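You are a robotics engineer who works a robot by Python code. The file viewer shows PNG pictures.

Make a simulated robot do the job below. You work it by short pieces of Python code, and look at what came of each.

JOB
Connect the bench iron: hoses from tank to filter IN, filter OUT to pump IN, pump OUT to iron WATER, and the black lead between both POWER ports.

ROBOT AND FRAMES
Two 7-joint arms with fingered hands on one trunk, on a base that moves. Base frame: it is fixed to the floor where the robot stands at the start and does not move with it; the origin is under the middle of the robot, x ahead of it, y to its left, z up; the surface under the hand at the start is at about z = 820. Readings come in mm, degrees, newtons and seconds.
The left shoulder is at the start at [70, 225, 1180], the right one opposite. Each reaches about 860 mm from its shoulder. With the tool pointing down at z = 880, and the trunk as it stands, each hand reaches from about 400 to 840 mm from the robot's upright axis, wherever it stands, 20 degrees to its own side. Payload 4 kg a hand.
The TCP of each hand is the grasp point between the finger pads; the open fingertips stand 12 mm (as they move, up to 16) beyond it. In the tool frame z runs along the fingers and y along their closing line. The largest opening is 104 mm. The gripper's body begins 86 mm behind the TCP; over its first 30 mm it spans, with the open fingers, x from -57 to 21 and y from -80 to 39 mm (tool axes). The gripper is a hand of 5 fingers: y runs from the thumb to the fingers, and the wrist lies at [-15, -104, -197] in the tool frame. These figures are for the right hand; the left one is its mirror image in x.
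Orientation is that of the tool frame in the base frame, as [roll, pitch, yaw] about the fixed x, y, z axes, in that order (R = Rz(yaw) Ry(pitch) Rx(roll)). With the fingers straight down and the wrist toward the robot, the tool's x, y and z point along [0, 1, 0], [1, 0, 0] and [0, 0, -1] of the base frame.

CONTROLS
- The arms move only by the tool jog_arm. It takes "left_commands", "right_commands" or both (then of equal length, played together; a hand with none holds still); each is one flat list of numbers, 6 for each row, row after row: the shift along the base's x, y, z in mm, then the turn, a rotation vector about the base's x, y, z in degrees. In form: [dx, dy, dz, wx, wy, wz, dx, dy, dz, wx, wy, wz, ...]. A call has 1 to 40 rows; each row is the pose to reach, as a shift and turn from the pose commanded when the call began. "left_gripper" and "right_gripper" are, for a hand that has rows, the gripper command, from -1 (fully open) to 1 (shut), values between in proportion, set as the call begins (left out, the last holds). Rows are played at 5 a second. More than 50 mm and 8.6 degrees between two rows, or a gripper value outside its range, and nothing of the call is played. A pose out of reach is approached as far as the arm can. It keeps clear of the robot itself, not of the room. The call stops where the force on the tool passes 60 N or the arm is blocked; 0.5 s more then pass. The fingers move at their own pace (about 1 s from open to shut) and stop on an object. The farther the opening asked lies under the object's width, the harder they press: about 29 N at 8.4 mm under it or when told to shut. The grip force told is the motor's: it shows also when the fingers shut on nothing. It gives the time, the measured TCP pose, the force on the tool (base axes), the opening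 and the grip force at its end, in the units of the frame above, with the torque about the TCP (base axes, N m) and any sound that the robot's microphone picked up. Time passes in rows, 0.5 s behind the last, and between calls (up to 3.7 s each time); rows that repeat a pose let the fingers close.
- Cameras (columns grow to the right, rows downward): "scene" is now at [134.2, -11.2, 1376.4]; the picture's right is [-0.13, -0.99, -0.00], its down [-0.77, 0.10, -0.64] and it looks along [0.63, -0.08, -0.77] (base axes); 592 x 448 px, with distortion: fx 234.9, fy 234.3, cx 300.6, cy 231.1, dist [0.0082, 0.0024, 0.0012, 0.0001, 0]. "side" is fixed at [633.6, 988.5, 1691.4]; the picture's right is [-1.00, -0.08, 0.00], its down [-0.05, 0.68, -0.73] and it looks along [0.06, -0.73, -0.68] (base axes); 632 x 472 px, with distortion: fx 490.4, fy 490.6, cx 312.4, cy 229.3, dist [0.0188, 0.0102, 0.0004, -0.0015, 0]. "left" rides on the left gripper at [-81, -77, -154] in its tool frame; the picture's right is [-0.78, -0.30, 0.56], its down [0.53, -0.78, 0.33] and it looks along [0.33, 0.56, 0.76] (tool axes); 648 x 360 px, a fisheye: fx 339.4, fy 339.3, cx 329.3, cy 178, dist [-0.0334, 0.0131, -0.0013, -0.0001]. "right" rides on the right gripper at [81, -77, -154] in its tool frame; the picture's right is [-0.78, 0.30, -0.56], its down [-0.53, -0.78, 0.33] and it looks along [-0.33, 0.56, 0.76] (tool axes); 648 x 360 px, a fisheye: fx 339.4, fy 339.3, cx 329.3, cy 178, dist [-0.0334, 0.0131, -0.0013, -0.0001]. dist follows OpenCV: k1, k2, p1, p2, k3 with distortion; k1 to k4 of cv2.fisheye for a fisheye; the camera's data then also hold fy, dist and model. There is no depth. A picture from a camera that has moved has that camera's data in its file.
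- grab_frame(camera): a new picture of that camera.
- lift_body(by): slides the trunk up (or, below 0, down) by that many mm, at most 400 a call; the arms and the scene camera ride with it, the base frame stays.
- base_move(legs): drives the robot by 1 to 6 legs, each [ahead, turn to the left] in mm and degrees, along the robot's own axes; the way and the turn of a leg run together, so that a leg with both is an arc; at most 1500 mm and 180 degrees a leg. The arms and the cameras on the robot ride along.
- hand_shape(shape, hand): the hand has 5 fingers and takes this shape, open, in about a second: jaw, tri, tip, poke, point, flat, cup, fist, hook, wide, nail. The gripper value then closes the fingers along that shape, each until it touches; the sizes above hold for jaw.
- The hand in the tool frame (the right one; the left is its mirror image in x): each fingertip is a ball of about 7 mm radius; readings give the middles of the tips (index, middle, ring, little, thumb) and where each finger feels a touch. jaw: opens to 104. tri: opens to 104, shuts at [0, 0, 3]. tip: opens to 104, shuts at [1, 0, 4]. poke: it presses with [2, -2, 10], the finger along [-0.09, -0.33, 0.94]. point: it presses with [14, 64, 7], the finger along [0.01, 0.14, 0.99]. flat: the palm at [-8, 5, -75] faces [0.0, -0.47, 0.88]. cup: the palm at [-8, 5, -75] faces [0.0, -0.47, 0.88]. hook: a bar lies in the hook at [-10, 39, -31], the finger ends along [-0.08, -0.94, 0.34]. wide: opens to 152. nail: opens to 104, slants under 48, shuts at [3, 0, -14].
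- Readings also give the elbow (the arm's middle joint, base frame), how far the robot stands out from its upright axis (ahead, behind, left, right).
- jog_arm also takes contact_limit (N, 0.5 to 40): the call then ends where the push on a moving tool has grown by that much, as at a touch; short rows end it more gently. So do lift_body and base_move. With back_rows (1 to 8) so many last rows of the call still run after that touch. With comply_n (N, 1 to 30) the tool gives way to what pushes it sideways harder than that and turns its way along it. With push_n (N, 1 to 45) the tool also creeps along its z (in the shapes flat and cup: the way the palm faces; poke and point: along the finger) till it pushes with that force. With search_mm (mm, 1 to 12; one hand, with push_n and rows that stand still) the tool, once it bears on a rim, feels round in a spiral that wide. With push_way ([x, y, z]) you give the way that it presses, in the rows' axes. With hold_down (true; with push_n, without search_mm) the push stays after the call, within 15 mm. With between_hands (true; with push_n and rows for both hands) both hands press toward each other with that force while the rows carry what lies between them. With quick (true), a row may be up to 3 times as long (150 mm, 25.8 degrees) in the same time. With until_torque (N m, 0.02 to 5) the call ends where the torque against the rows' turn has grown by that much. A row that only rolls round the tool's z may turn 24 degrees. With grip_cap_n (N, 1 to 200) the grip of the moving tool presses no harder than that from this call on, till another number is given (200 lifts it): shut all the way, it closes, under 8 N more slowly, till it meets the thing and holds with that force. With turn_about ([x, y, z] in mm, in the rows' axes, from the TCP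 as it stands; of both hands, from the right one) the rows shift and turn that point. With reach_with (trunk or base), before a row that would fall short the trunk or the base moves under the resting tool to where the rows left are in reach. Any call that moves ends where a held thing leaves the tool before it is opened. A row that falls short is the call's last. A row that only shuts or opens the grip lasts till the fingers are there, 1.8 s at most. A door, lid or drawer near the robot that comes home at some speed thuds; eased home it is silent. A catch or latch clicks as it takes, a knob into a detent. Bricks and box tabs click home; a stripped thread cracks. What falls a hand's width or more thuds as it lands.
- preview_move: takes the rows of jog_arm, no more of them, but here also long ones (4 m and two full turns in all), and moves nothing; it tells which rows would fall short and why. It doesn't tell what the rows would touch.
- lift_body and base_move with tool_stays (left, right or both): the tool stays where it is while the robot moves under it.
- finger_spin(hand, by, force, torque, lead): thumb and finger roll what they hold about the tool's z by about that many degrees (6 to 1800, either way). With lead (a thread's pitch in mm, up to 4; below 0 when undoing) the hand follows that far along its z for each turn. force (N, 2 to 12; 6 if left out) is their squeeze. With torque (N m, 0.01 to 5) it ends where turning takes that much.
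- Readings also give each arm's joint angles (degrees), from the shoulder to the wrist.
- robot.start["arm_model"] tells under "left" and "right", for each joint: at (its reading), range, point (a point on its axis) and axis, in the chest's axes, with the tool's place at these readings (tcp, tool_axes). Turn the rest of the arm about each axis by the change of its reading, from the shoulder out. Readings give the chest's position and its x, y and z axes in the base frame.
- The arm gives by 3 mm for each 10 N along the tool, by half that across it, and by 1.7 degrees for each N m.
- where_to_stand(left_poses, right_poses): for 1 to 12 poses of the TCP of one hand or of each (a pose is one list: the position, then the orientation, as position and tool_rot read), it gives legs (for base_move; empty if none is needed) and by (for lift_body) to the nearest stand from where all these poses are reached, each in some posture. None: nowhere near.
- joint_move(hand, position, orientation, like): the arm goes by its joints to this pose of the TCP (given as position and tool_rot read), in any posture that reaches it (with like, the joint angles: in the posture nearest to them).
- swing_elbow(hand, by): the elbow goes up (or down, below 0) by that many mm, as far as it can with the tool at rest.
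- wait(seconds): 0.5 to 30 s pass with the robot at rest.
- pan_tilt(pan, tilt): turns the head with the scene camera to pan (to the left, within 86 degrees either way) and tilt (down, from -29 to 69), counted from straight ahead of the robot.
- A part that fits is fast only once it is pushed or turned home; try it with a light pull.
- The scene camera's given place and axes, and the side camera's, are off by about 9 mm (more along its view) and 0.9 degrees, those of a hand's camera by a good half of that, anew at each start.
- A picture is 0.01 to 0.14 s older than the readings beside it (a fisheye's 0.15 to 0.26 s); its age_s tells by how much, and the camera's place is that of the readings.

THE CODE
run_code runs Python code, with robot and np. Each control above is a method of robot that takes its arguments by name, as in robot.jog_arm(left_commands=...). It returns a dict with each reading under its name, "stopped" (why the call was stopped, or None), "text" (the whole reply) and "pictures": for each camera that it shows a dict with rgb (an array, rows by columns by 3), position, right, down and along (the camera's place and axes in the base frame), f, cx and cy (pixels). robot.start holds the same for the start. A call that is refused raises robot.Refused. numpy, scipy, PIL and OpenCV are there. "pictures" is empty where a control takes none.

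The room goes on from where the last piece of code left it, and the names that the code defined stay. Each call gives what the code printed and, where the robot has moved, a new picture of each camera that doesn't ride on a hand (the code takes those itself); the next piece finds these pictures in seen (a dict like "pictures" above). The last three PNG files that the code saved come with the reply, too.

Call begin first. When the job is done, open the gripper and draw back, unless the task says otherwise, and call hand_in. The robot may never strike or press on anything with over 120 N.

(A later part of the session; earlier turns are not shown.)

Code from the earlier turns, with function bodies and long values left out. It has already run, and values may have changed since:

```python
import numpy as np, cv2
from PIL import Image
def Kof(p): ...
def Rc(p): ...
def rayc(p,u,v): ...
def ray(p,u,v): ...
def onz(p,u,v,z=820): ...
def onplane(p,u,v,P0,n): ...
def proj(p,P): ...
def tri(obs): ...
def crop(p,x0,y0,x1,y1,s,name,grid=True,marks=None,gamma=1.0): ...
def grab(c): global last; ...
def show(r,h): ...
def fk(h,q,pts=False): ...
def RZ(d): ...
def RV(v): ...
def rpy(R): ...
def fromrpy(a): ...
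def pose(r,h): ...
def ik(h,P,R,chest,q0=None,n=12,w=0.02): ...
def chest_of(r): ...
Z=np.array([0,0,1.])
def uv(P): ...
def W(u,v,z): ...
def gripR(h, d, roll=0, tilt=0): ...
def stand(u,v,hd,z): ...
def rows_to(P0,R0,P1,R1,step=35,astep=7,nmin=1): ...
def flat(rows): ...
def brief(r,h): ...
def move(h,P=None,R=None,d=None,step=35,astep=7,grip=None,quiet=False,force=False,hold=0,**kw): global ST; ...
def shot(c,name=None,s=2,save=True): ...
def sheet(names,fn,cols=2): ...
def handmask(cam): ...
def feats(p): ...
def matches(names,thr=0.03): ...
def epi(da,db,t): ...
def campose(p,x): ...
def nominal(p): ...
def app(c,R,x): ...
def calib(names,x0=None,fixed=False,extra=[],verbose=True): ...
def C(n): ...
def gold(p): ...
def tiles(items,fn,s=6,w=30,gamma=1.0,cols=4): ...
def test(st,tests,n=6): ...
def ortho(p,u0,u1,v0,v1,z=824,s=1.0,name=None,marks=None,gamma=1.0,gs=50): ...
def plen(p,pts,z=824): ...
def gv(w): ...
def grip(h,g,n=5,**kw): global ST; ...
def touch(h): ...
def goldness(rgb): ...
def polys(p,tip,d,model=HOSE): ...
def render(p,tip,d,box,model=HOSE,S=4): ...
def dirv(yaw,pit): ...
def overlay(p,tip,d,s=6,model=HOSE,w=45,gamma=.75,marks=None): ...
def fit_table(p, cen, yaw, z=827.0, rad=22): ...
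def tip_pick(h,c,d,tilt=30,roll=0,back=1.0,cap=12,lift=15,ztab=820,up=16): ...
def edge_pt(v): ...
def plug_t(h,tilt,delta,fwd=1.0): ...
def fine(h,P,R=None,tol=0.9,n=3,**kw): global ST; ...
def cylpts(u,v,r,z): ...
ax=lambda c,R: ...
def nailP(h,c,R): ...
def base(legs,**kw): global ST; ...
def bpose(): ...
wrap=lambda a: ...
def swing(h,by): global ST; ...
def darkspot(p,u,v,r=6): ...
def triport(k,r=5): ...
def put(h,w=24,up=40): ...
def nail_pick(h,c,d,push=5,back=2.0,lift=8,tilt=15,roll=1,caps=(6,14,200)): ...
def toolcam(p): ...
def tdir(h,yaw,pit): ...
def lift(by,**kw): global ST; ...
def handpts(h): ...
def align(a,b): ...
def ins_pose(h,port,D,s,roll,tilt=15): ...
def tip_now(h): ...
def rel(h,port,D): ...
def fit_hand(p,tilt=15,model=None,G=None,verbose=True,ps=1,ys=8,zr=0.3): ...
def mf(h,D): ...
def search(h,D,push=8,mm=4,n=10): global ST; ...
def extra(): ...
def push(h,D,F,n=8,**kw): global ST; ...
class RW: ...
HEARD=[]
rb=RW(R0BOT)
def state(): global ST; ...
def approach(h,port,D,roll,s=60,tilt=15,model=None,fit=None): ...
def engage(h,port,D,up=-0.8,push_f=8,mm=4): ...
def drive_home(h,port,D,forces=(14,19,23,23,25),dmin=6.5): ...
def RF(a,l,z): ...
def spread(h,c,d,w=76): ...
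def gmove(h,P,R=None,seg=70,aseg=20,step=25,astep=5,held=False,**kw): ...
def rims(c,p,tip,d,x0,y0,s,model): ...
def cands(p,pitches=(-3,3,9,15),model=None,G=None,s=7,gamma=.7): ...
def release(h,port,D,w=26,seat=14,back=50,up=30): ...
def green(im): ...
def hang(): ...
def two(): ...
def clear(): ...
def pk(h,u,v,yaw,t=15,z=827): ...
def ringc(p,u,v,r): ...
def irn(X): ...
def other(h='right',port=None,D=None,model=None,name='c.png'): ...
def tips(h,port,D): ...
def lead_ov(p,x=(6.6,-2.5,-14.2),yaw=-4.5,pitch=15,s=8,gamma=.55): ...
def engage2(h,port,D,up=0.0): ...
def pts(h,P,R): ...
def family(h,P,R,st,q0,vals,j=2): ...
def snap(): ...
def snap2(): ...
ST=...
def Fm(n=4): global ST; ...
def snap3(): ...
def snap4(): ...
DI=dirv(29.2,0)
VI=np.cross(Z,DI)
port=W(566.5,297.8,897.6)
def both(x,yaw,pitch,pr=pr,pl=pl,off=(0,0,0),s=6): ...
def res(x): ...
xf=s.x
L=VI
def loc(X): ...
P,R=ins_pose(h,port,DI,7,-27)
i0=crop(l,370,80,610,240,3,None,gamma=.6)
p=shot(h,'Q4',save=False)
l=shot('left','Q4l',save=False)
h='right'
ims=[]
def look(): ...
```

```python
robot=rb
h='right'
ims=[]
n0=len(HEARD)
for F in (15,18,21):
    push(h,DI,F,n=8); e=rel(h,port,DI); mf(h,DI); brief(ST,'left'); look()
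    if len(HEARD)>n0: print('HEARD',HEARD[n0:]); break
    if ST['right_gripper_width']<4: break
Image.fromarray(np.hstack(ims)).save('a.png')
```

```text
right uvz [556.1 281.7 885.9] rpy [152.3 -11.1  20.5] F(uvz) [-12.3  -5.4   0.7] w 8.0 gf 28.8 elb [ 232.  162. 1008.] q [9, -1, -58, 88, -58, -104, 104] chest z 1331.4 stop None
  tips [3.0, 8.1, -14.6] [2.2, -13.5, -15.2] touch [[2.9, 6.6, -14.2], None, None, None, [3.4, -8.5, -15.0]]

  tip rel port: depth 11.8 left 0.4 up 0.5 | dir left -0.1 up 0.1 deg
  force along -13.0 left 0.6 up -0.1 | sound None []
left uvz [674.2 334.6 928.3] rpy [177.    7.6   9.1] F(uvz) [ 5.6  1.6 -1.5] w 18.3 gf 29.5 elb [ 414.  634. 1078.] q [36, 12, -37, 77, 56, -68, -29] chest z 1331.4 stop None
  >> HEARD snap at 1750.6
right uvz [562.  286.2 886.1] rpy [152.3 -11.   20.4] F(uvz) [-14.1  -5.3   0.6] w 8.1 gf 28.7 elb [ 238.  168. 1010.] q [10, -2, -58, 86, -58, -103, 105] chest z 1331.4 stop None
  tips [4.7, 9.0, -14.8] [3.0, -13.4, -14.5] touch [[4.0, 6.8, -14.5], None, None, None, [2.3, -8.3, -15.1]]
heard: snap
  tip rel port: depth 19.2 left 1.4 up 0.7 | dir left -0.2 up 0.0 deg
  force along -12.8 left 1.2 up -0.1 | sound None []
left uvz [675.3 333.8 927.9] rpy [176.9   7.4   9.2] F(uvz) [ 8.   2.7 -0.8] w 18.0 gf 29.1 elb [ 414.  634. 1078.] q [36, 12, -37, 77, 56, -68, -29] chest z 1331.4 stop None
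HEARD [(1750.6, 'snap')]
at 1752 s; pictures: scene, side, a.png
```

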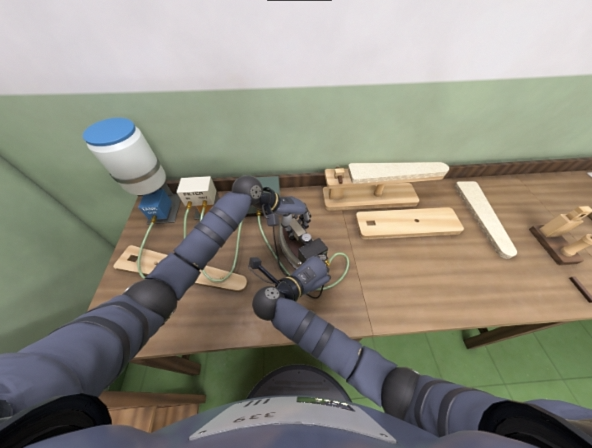

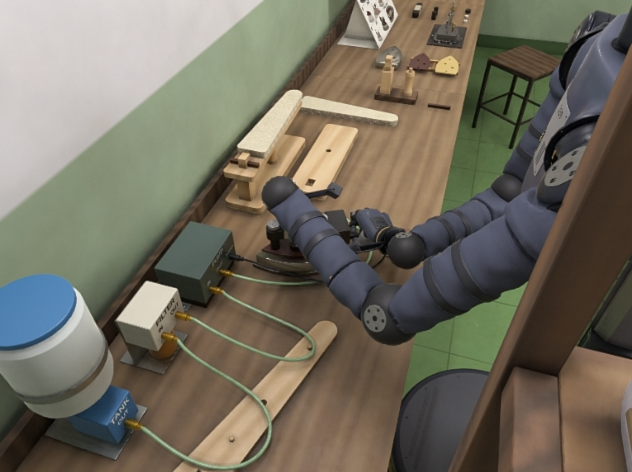

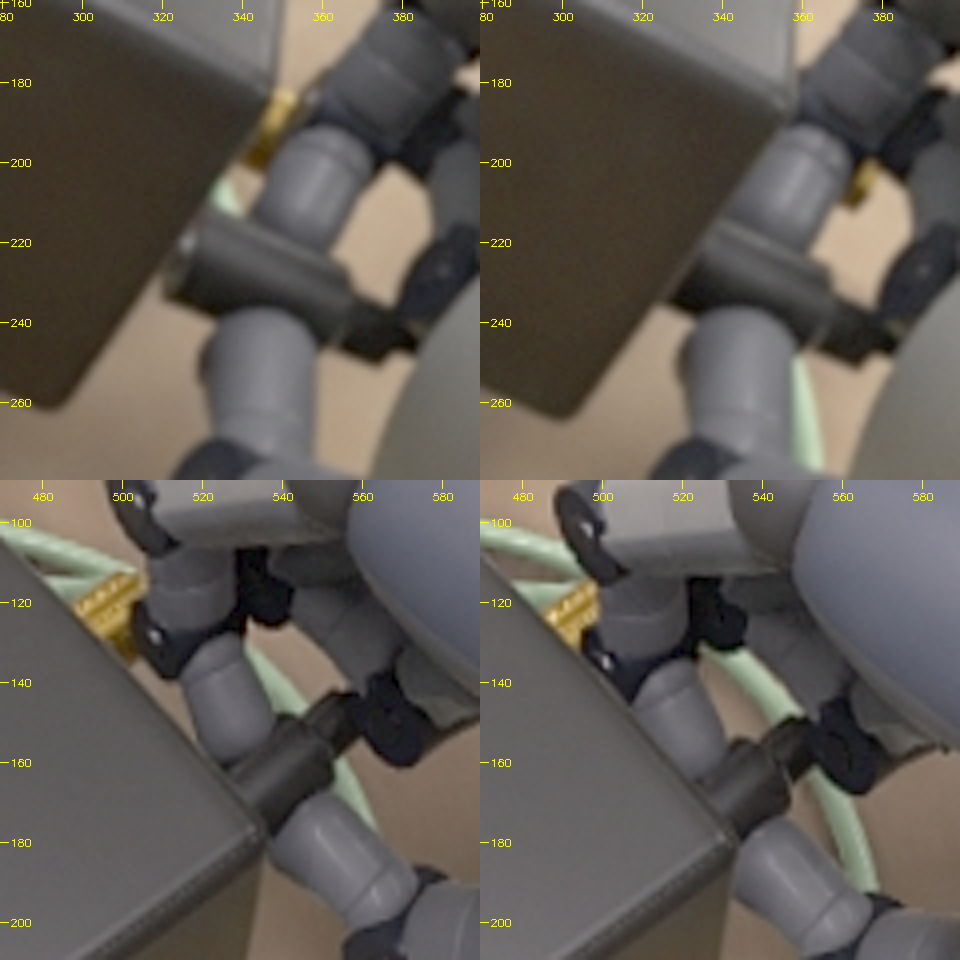

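```python
robot=rb
h='right'
ims=[]
push(h,DI,16,n=6); rel(h,port,DI)
push(h,DI,1,n=8); rel(h,port,DI); look(); brief(ST,'left')
move(h,d=-DI*7,step=1,contact_limit=6,hold=2); rel(h,port,DI); state(); mf(h,DI); look(); brief(ST,'left')
push(h,DI,1,n=8); rel(h,port,DI); look()
Image.fromarray(np.hstack(ims)).save('a.png'); print(HEARD[-3:])
```

```text
right uvz [562.3 286.4 886.1] rpy [152.3 -11.   20.4] F(uvz) [-13.5  -6.6   0.5] w 8.5 gf 28.9 elb [ 238.  168. 1010.] q [10, -2, -58, 86, -58, -103, 105] chest z 1331.4 stop None
  tips [4.6, 9.0, -14.2] [3.0, -13.4, -14.5] touch [[3.3, 5.5, -15.2], None, None, None, [3.7, -9.0, -15.8]]

  tip rel port: depth 19.5 left 1.4 up 0.7 | dir left -0.2 up 0.0 deg
right uvz [559.8 284.8 885.6] rpy [152.3 -11.1  20.8] F(uvz) [-1.5  1.1 -2.4] w 8.0 gf 29.0 elb [ 237.  163. 1009.] q [9, -2, -58, 87, -58, -103, 104] chest z 1331.0 stop None
  tips [4.6, 9.0, -14.2] [3.9, -14.2, -14.6] touch [[4.4, 6.7, -15.1], None, None, None, [4.6, -8.6, -15.0]]

  tip rel port: depth 16.5 left 1.5 up 0.2 | dir left 0.2 up 0.1 deg
left uvz [675.7 333.9 927.9] rpy [176.8   7.6   8.7] F(uvz) [3.4 1.6 0.1] w 17.4 gf 28.5 elb [ 412.  633. 1077.] q [36, 12, -37, 77, 56, -68, -30] chest z 1331.0 stop None
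right uvz [557.8 283.  885.7] rpy [152.2 -10.8  20.6] F(uvz) [ 1.9  1.2 -1.4] w 6.7 gf 28.8 elb [ 231.  163. 1008.] q [9, -1, -58, 88, -59, -103, 104] chest z 1331.0 stop stopped in row 9 (right hand): the force on the tool changed by as much as was asked; the commanded pose now lies on the row's line, as far along as the tool got
  tip rel port: depth 14.0 left 0.8 up 0.2 | dir left -0.0 up -0.1 deg
  force along 2.6 left 0.4 up -2.1 | sound None []
left uvz [674.2 334.2 928.5] rpy [177.    7.9   8.7] F(uvz) [ 0.6  0.7 -1.1] w 17.8 gf 29.3 elb [ 415.  632. 1075.] q [36, 12, -37, 77, 56, -69, -30] chest z 1331.0 stop None
right uvz [558.9 282.8 886.2] rpy [152.2 -11.1  20.6] F(uvz) [ 1.6 -1.9 -0.7] w 7.2 gf 13.0 elb [ 234.  163. 1006.] q [9, -1, -58, 88, -59, -103, 104] chest z 1330.3 stop None
  tips [2.9, 9.5, -13.3] [3.9, -13.6, -15.1] touch [[3.4, 5.9, -14.9], None, None, None, [3.3, -9.3, -14.7]]

  tip rel port: depth 14.7 left 0.1 up 0.8 | dir left -0.0 up 0.2 deg
[(1339.3, 'snap'), (1463.9, 'snap'), (1750.6, 'snap')]
at 1763 s; pictures: scene, side, a.png
```

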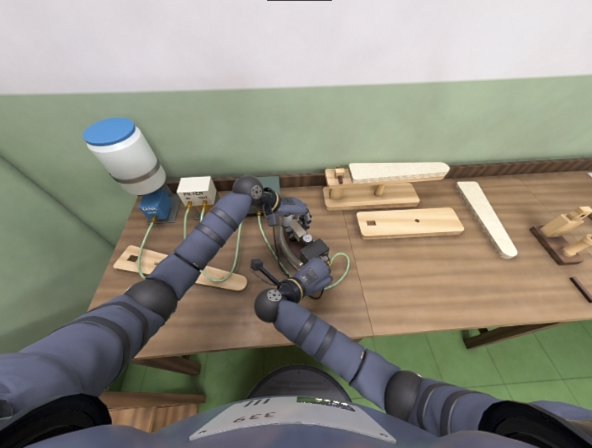

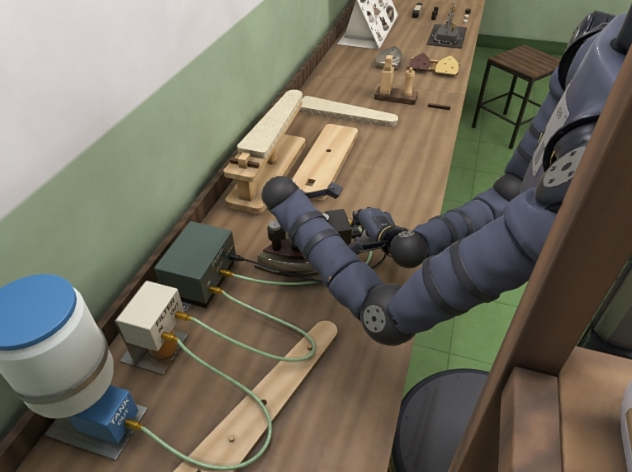

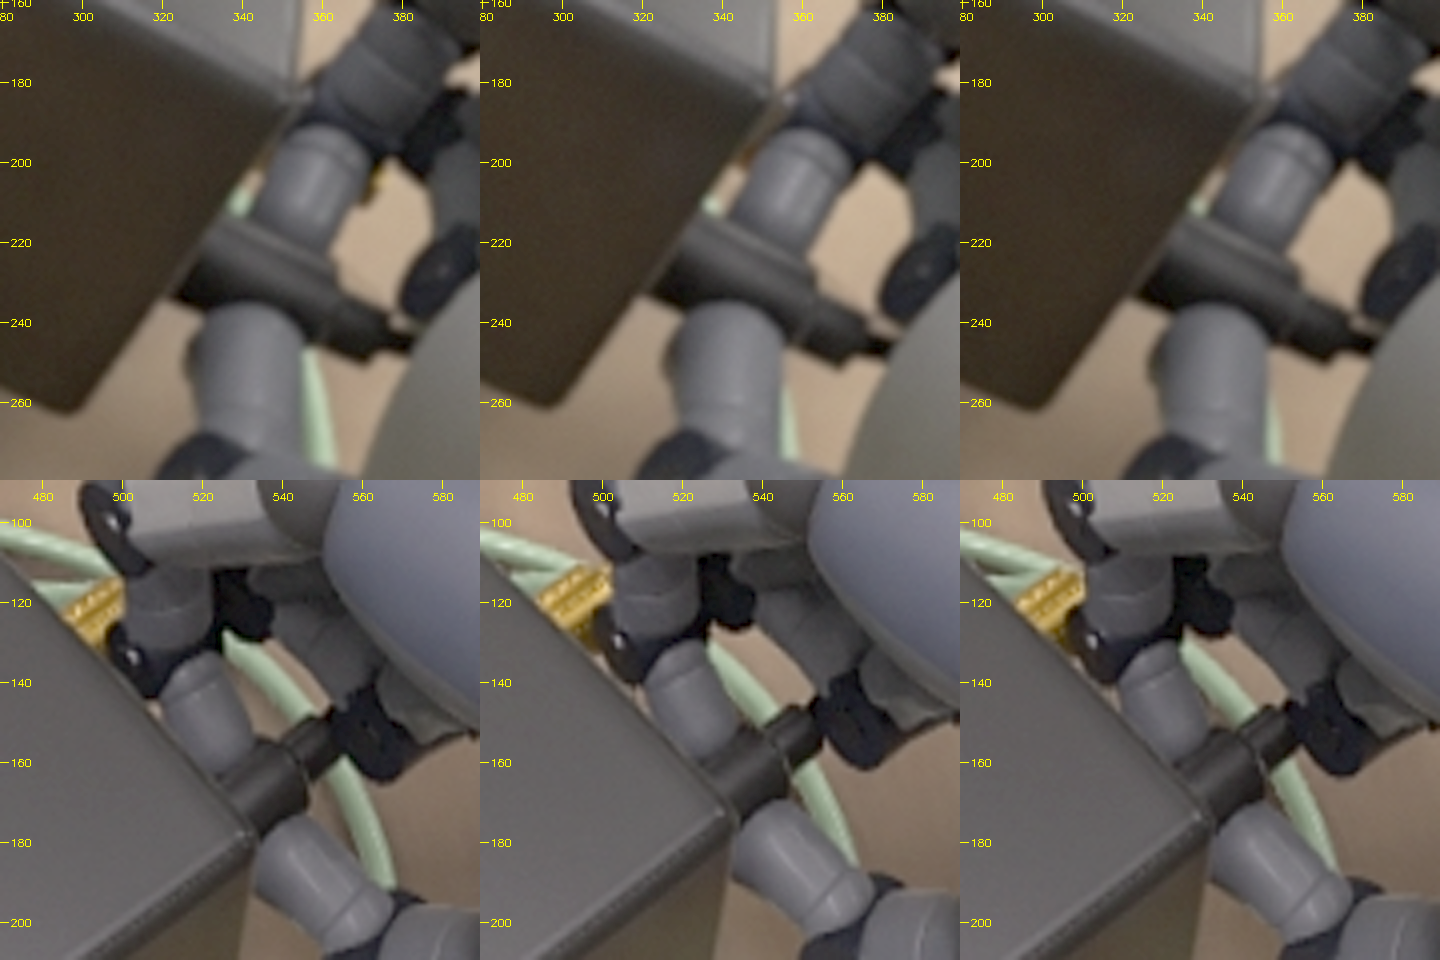

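```python
robot=rb
h='right'
grip(h,gv(21),n=5)
zt=pose(ST,h)[1][:,2]; zt=zt-(zt@DI)*DI; zt/=np.linalg.norm(zt)
move(h,d=-DI*4-zt*24,step=4,contact_limit=5)
move(h,d=-DI*45+Z*18,step=8,contact_limit=6)
p=shot(h,'Z1',save=False); l=shot('left','Z1l',save=False)
crop(p,180,100,420,340,4,'a.png',gamma=.6); crop(l,430,60,648,300,4,'b.png',gamma=.6)
```

```text
right uvz [558.4 282.7 886.2] rpy [152.2 -11.1  20.6] F(uvz) [-0.7  0.6  0. ] w 21.1 gf 0.1 elb [ 234.  163. 1006.] q [9, -1, -58, 88, -59, -103, 104] chest z 1330.3 stop None
  tips [[2.1, 17.7, -12.8], [-9.2, -4.6, -46.6]] [3.4, -18.3, -15.1] touch None
right uvz [548.8 290.9 908. ] rpy [152.2 -11.1  20.5] F(uvz) [-0.1 -0.4 -1.9] w 21.1 gf 0.1 elb [ 235.  163. 1008.] q [9, -2, -60, 92, -59, -107, 102] chest z 1330.7 stop None
right uvz [509.2 268.5 925.2] rpy [152.1 -11.   20.7] F(uvz) [ 0.9  0.4 -0.1] w 21.1 gf 0.1 elb [ 183.  152. 1002.] q [0, 1, -57, 103, -66, -106, 96] chest z 1330.5 stop None
at 1770 s; pictures: scene, side, a.png, b.png
```

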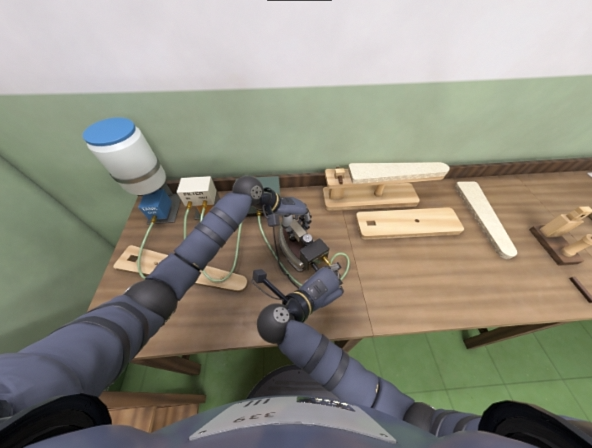

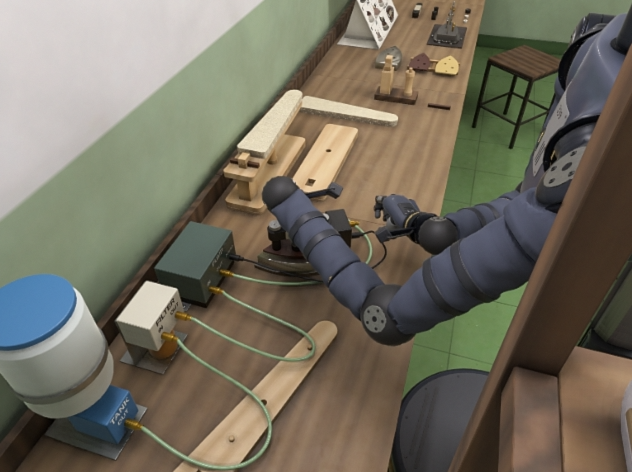

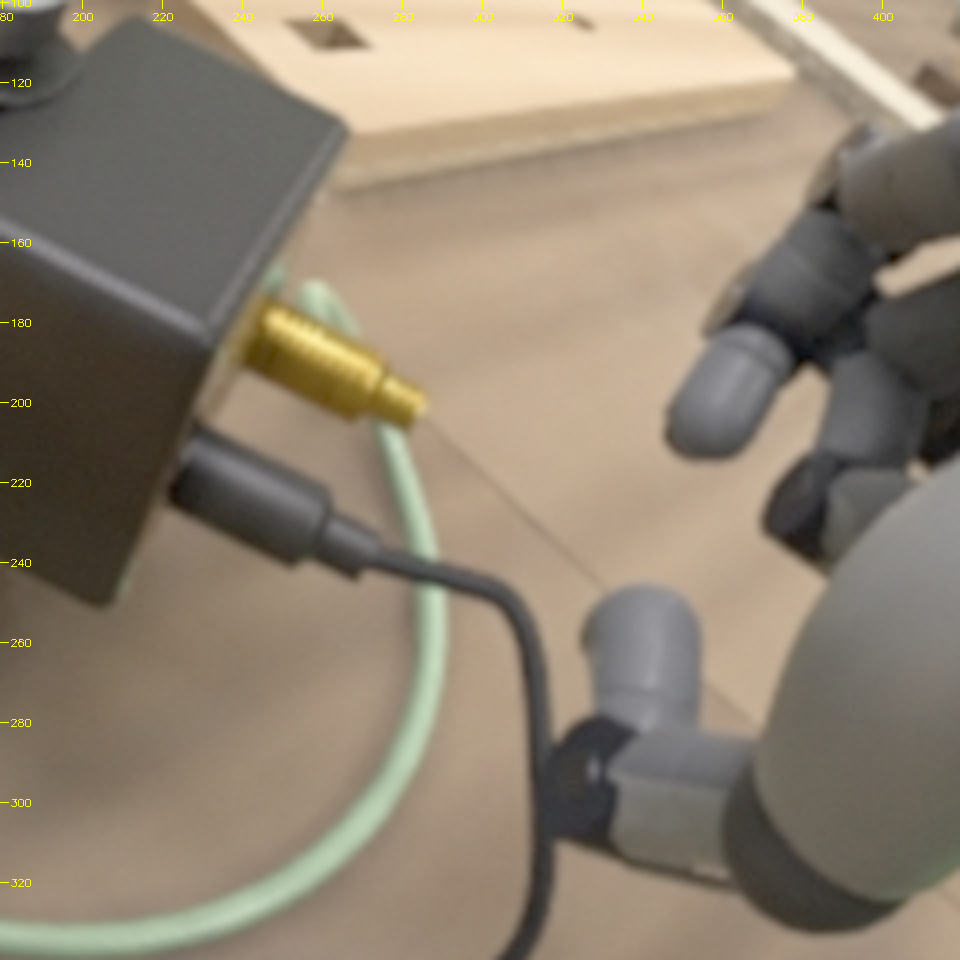

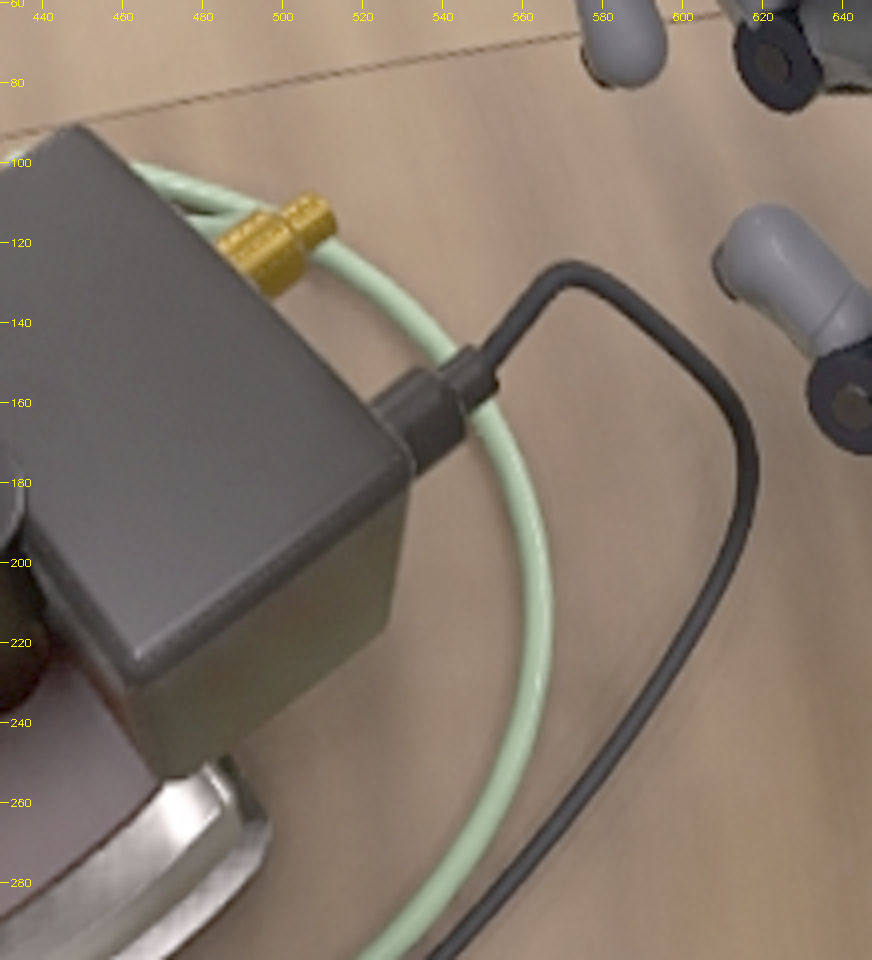

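```python
robot=rb
h='left'
grip(h,gv(30),n=4); grip(h,gv(58),n=5)
move(h,d=[0,0,50],step=8,contact_limit=5)
move(h,d=[0,0,45],step=15)
l=shot('left','Y1l',s=2)
h='right'
gmove(h,W(470,215,960),gripR(h,dirv(35,0),5,30),step=15)
p=shot('right','Y1',s=2)
s=shot('scene','Y1s',save=False); ortho(s,400,800,100,500,z=824,s=2.5,name='c.png')
```

```text
left uvz [673.8 333.6 927.9] rpy [176.9   7.8   8.7] F(uvz) [-0.7  0.7 -1. ] w 30.7 gf 0.0 elb [ 415.  632. 1076.] q [36, 12, -37, 77, 56, -69, -29] chest z 1332.5 stop None
  tips [[-5.7, 22.2, 4.1], [11.4, 21.6, 3.6]] [-0.5, -24.5, 2.6] touch [None, None, None, None, [1.6, -17.0, 3.0]]
left uvz [674.1 333.3 928. ] rpy [176.9   7.8   8.7] F(uvz) [-0.6  0.5  0. ] w 57.1 gf 0.0 elb [ 414.  634. 1076.] q [36, 12, -37, 77, 56, -69, -29] chest z 1332.5 stop None
  tips [[-5.8, 35.7, 4.0], [10.5, 36.1, 4.1]] [0.2, -36.8, 3.4] touch None
left uvz [673.1 333.8 978.3] rpy [176.9   7.8   8.7] F(uvz) [0.2 0.5 0.5] w 57.4 gf 0.1 elb [ 426.  640. 1088.] q [39, 13, -36, 83, 56, -74, -24] chest z 1332.5 stop None
left uvz [ 673.6  335.9 1022.4] rpy [176.9   7.8   8.7] F(uvz) [ 0.1  0.7 -0.4] w 57.4 gf 0.1 elb [ 438.  641. 1101.] q [42, 14, -35, 86, 58, -79, -20] chest z 1332.5 stop None
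right uvz [472.5 217.  959.4] rpy [-174.3  -30.    17.6] F(uvz) [ 0.4 -0.4 -0.5] w 21.1 gf 0.0 elb [ 102.   46. 1024.] q [-14, 20, -36, 138, -26, -89, 98] chest z 1332.7 stop None
at 1781 s; pictures: scene, side, Y1l.png, Y1.png, c.png
```

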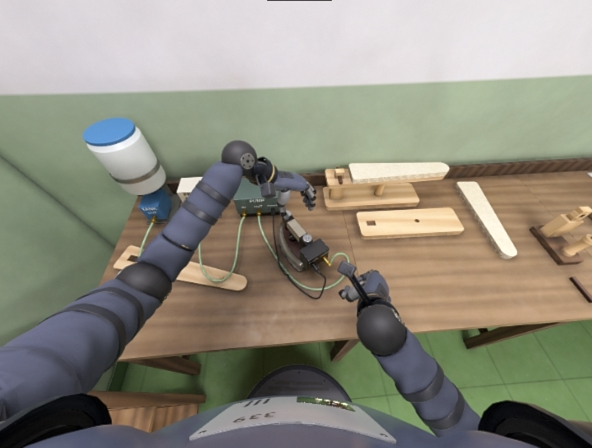

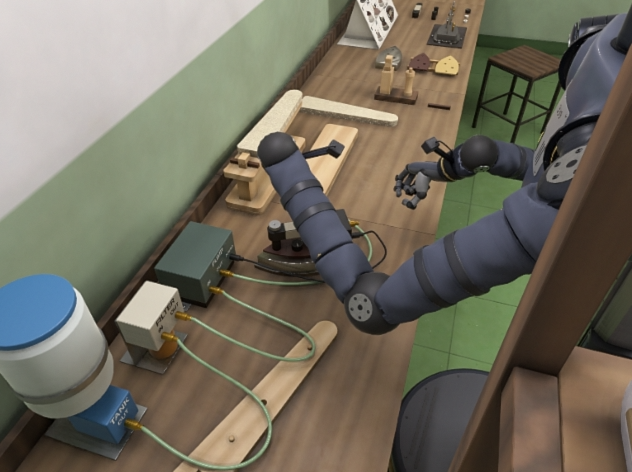

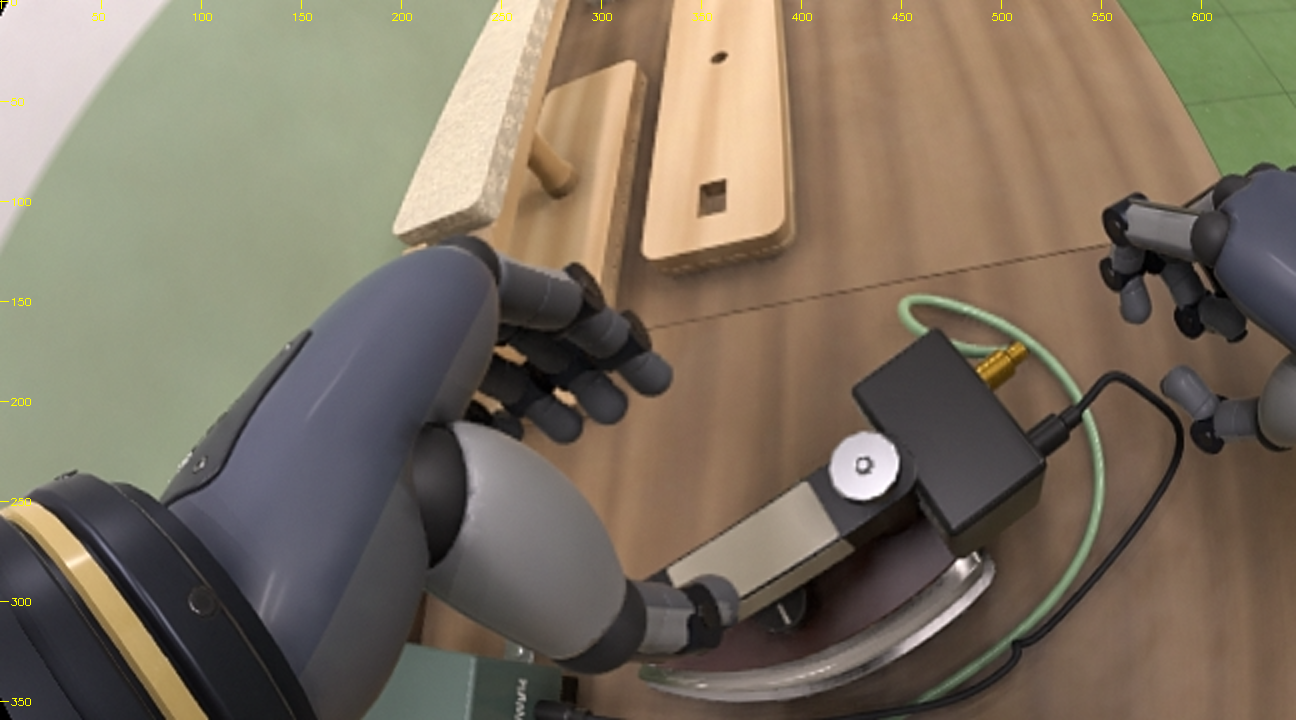

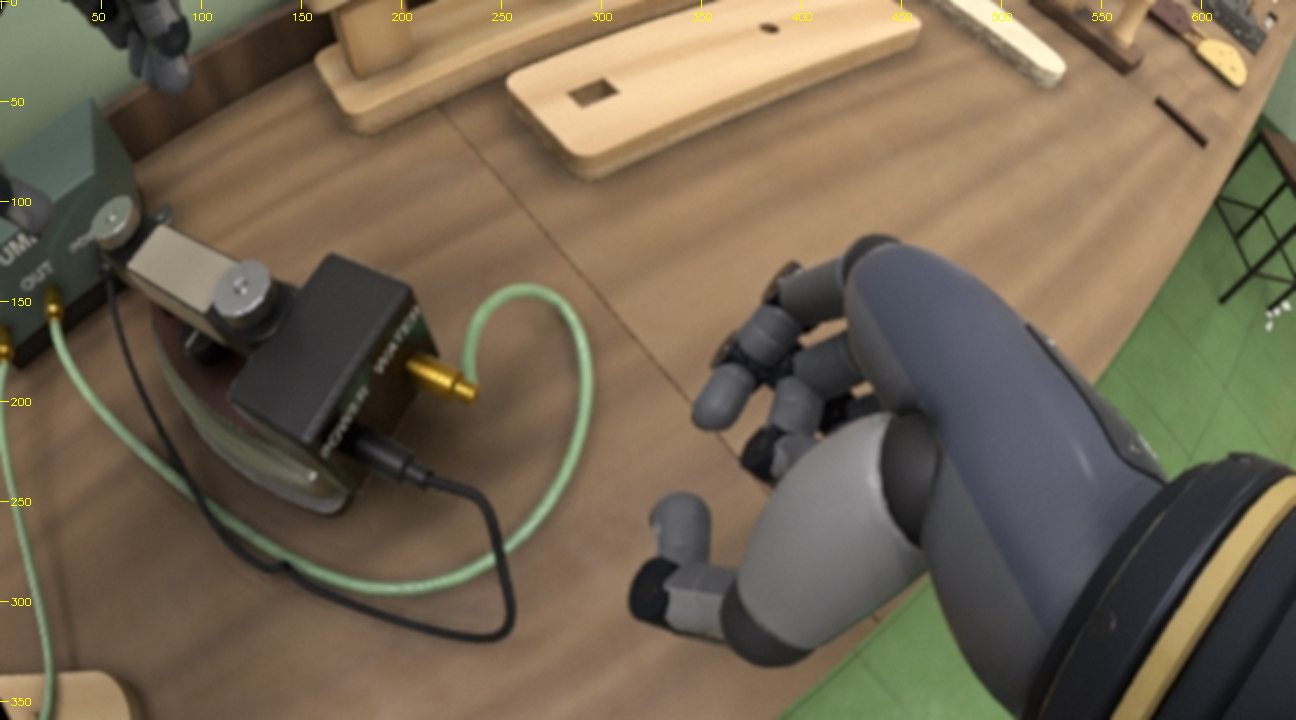

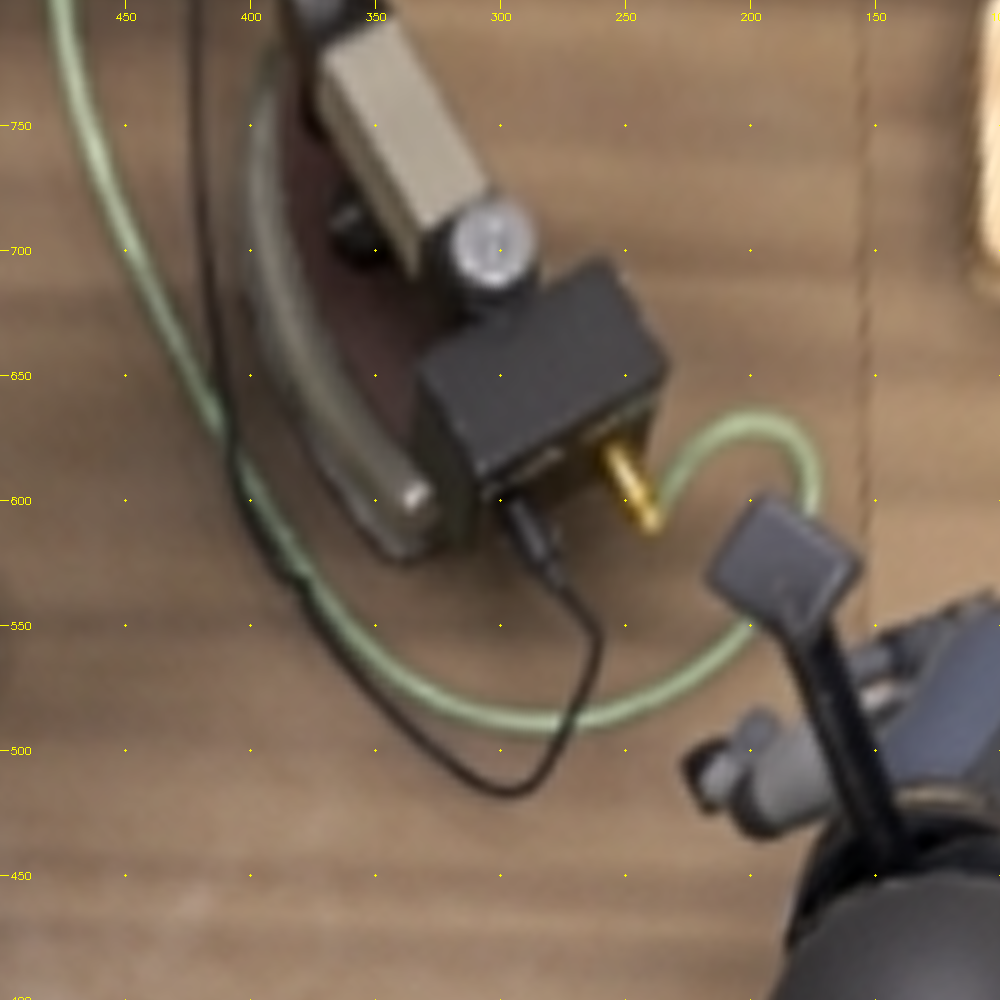

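```python
robot=rb
h='right'
ST=robot.hand_shape(shape='poke',hand='right'); print(ST['right_fingertips'])
Rp=gripR(h,dirv(80,0),0,8)
gmove(h,W(560,170,965),Rp,step=20)
gmove(h,W(660,180,930),Rp,step=20)
p=shot('right','T1',s=2)
P,R=pose(ST,h); print([uv(P+R@np.array(t)).round().tolist() for t in ST['right_fingertips']])
ortho(C(p),480,720,120,330,z=828,s=4,name='b.png')
```

```text
[[1.6, 5.3, 4.2], [-8.8, -3.3, -43.1], [-25.3, -7.3, -51.9], [-38.5, -8.2, -55.9], [11.7, -0.3, -38.2]]
right uvz [560.1 169.4 965.3] rpy [-179.5   -8.3   65.7] F(uvz) [-0.5  0.2  1.3] w 0.0 gf 0.0 elb [ 231.  -57. 1075.] q [14, 38, -35, 125, 16, -81, 55] chest z 1330.5 stop None
right uvz [659.6 181.8 928.9] rpy [179.8  -8.4  65.2] F(uvz) [ 1.  -0.3 -0.4] w 0.0 gf 0.0 elb [ 294.  -12. 1066.] q [24, 28, -38, 102, 15, -72, 50] chest z 1330.6 stop None
[[660.0, 184.0, 926.0], [653.0, 167.0, 974.0], [647.0, 150.0, 980.0], [644.0, 139.0, 985.0], [657.0, 182.0, 971.0]]
at 1790 s; pictures: scene, side, T1.png, b.png
```

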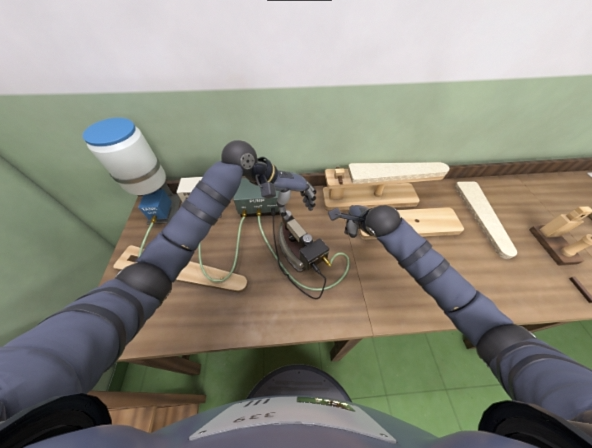

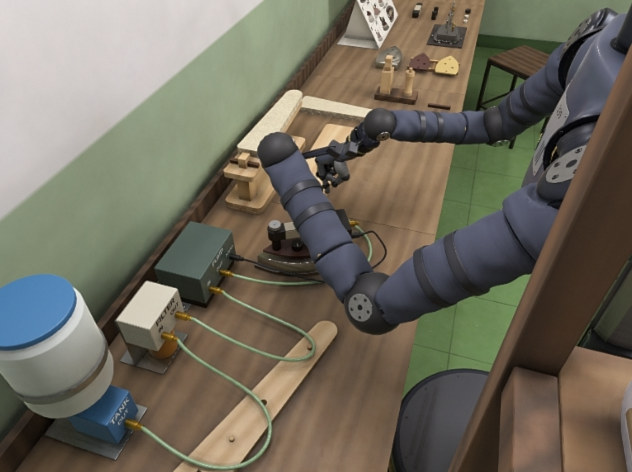

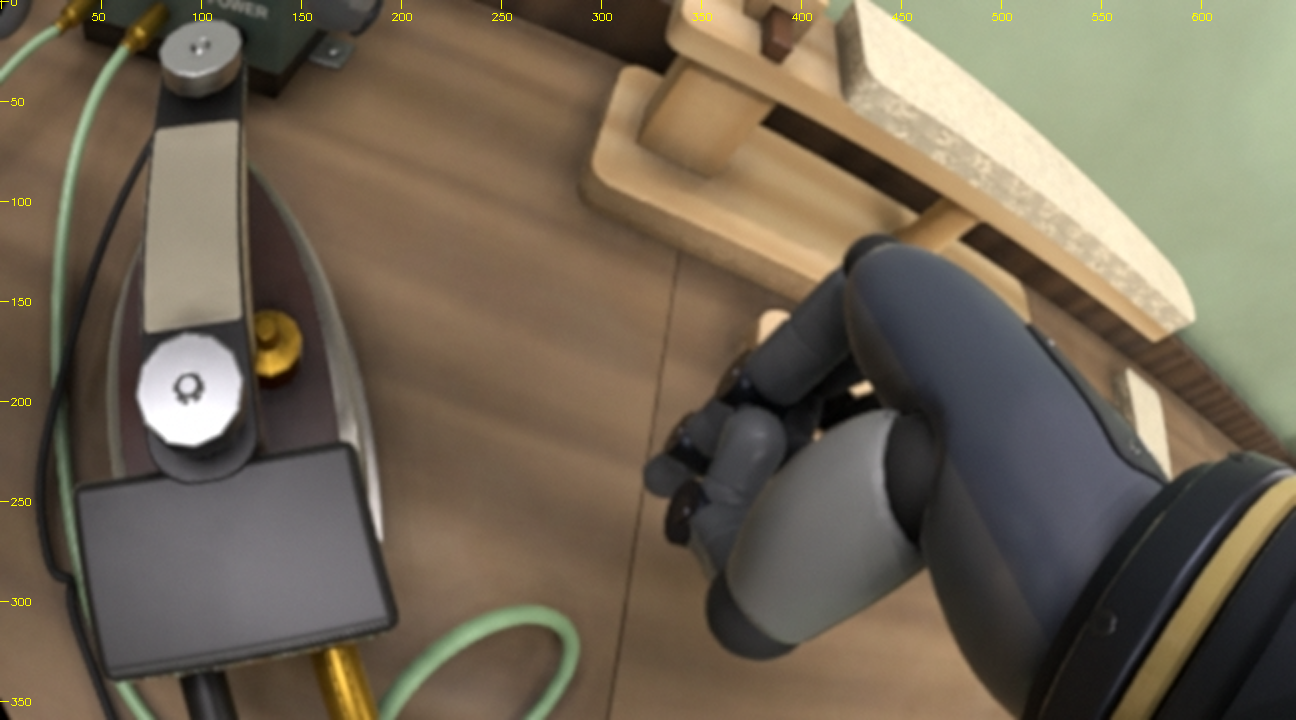

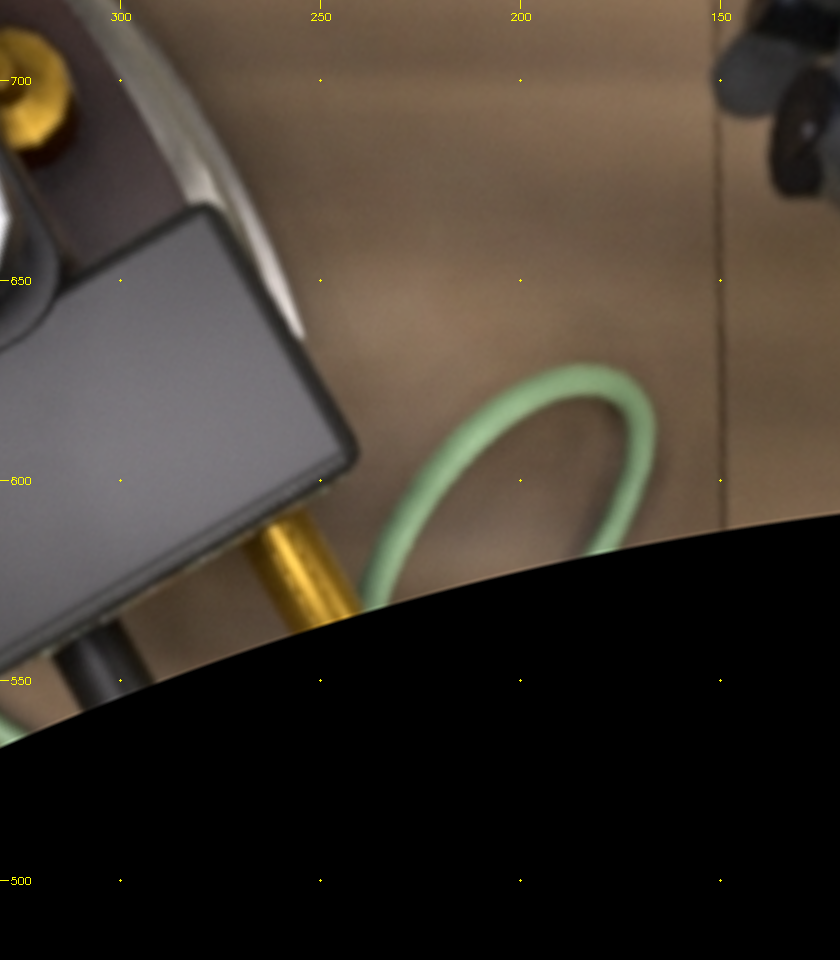

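```python
robot=rb
gmove('left',W(655,420,1080),gripR('left',-dirv(60,0),3,18))
gmove('left',W(590,600,1100),gripR('left',-dirv(100,0),0,30))
h='right'
move(h,W(655,192,870),Rp,step=15)
move(h,W(655,192,836),Rp,step=5,contact_limit=3)
ims=[]
for (u,v) in [(615,190),(580,186),(545,180)]:
    move(h,W(u,v,836),Rp,step=5,contact_limit=3)
    st=ST['stopped']
    ims.append(ortho(shot('scene',save=False),400,720,100,400,z=824,s=1.6))
    if st: break
Image.fromarray(np.hstack(ims)).save('a.png'); shot('right','T2',s=2)
```

```text
left uvz [ 658.7  419.  1080.6] rpy [177.2  18.1  44.3] F(uvz) [-0.8  0.6  0.8] w 57.4 gf 0.1 elb [ 396.  696. 1083.] q [32, 22, -22, 110, 47, -85, 18] chest z 1330.6 stop None
  elbow near shelf [ 345.5  734.8 1070.3]
left uvz [ 633.   480.8 1086.3] rpy [176.9  22.4  57.6] F(uvz) [-0.2  0.8  0.9] w 57.4 gf 0.1 elb [ 341.  654. 1039.] q [20, 13, -2, 120, 38, -96, 17] chest z 1329.9 stop None
left uvz [ 590.   597.8 1098. ] rpy [179.9  30.3  85. ] F(uvz) [ 0.2  0.1 -0.2] w 57.4 gf 0.1 elb [ 273.  680. 1019.] q [8, 15, 20, 134, 38, -100, 29] chest z 1330.3 stop None
right uvz [656.6 189.4 870.1] rpy [-179.9   -8.    65.5] F(uvz) [-0.8  0.9  0.3] w 0.0 gf 0.1 elb [ 282.    2. 1054.] q [21, 26, -40, 95, 11, -64, 50] chest z 1330.3 stop None
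right uvz [655.  190.5 835.4] rpy [-179.9   -8.    65.5] F(uvz) [ 0.4 -0.9  0.2] w 0.0 gf 0.1 elb [ 278.   11. 1049.] q [20, 24, -42, 90, 9, -58, 52] chest z 1330.0 stop None
right uvz [612.9 191.1 837.9] rpy [-179.9   -7.9   65.4] F(uvz) [ 0.5  0.  -0.4] w 0.0 gf 0.1 elb [ 245.   -6. 1043.] q [14, 28, -41, 98, 6, -61, 54] chest z 1330.0 stop None
right uvz [579.9 186.  835. ] rpy [-180.    -7.9   65.5] F(uvz) [ 0.1 -0.1  0.1] w 0.0 gf 0.0 elb [ 216.  -16. 1042.] q [9, 30, -41, 104, 4, -61, 56] chest z 1330.0 stop None
right uvz [545.3 180.5 835.3] rpy [179.8  -8.1  65.2] F(uvz) [ 0.   0.7 -0.3] w 0.0 gf 0.1 elb [ 189.  -30. 1050.] q [4, 34, -40, 109, 1, -61, 59] chest z 1331.1 stop None
at 1808 s; pictures: scene, side, a.png, T2.png
```

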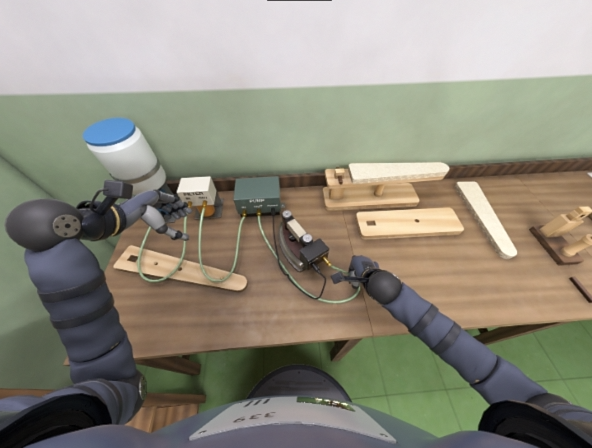

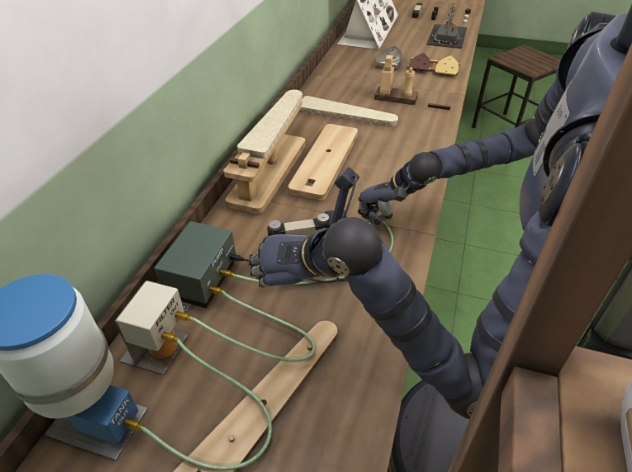

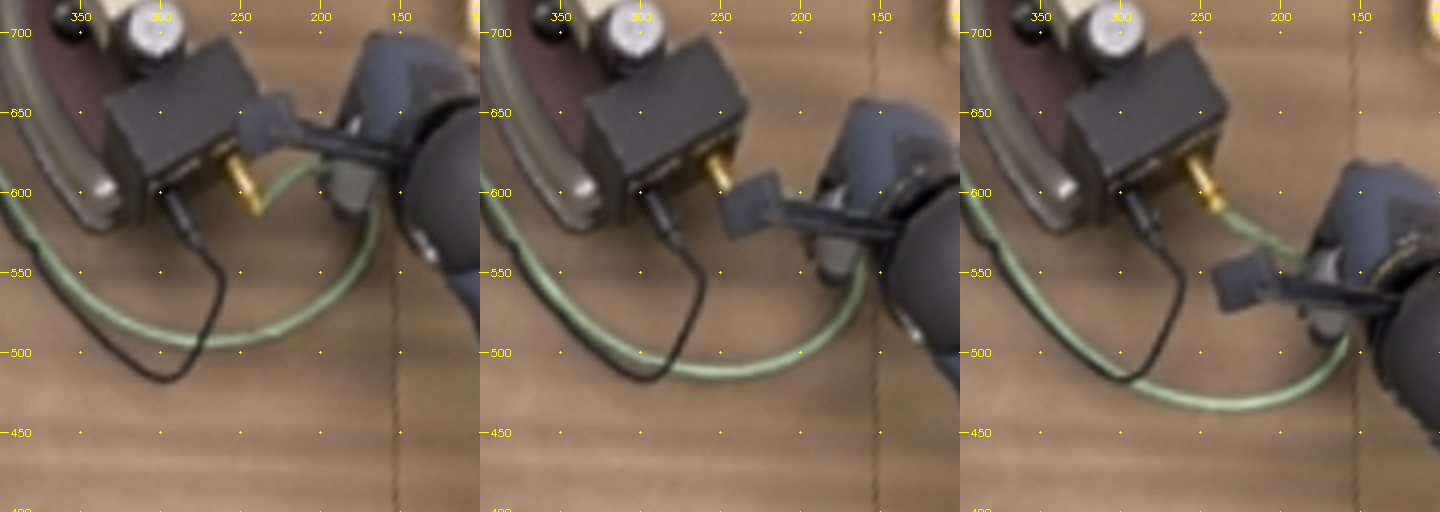

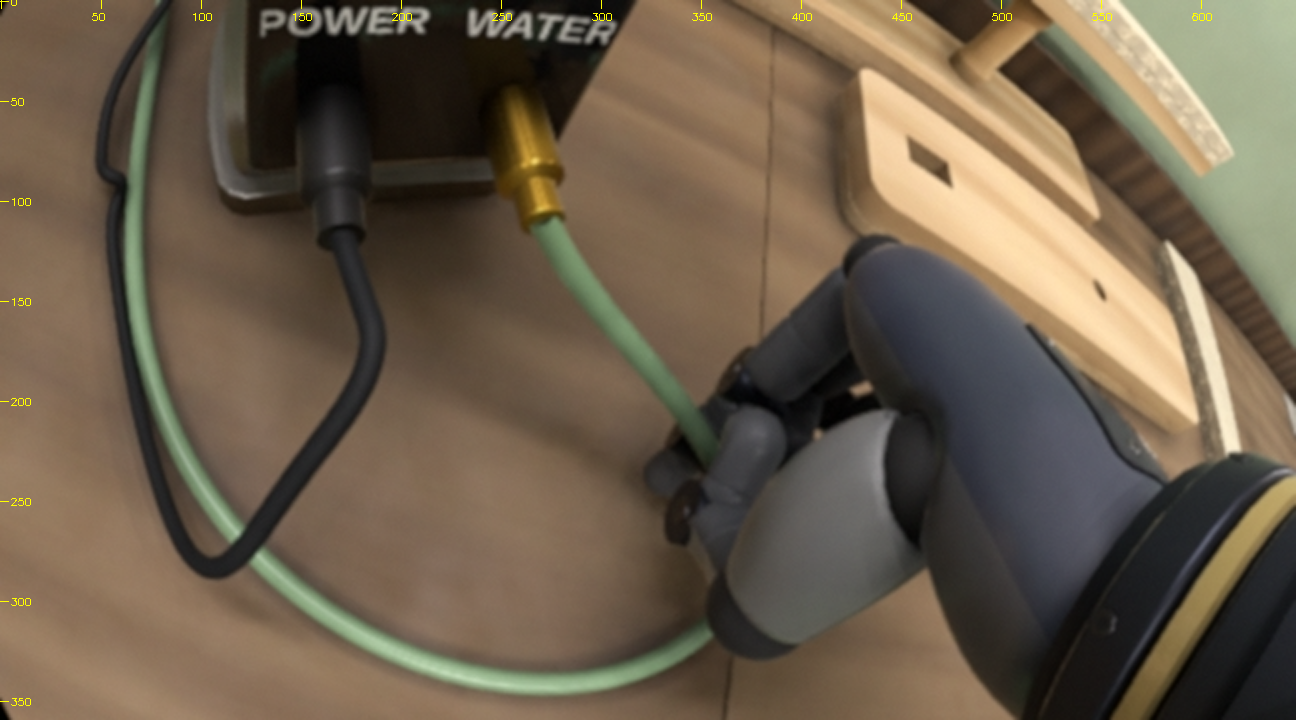

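```python
robot=rb
h='right'
ims=[]
for (u,v,z) in [(522,184,836),(555,175,836),(600,165,838)]:
    move(h,W(u,v,z),Rp,step=4,contact_limit=3)
    st=ST['stopped']
    ims.append(ortho(shot('scene',save=False),400,720,100,400,z=824,s=1.6))
    if st: break
Image.fromarray(np.hstack(ims)).save('a.png'); shot('right','T3',s=2)
```

```text
right uvz [521.7 182.6 836. ] rpy [179.8  -8.   65.1] F(uvz) [ 0.1 -0.8  0.6] w 0.0 gf 0.0 elb [ 168.  -34. 1053.] q [0, 34, -40, 113, -1, -61, 61] chest z 1331.1 stop None
right uvz [556.  177.  837.4] rpy [179.9  -7.9  65.5] F(uvz) [ 0.   0.  -0.3] w 0.0 gf 0.1 elb [ 196.  -32. 1049.] q [5, 33, -40, 108, 3, -60, 57] chest z 1331.1 stop None
right uvz [599.4 165.2 837.8] rpy [-179.6   -7.9   65.5] F(uvz) [ 0.6 -0.9  0. ] w 0.0 gf 0.0 elb [ 232.  -27. 1055.] q [12, 32, -40, 101, 9, -59, 54] chest z 1330.9 stop None
at 1817 s; pictures: scene, side, a.png, T3.png
```

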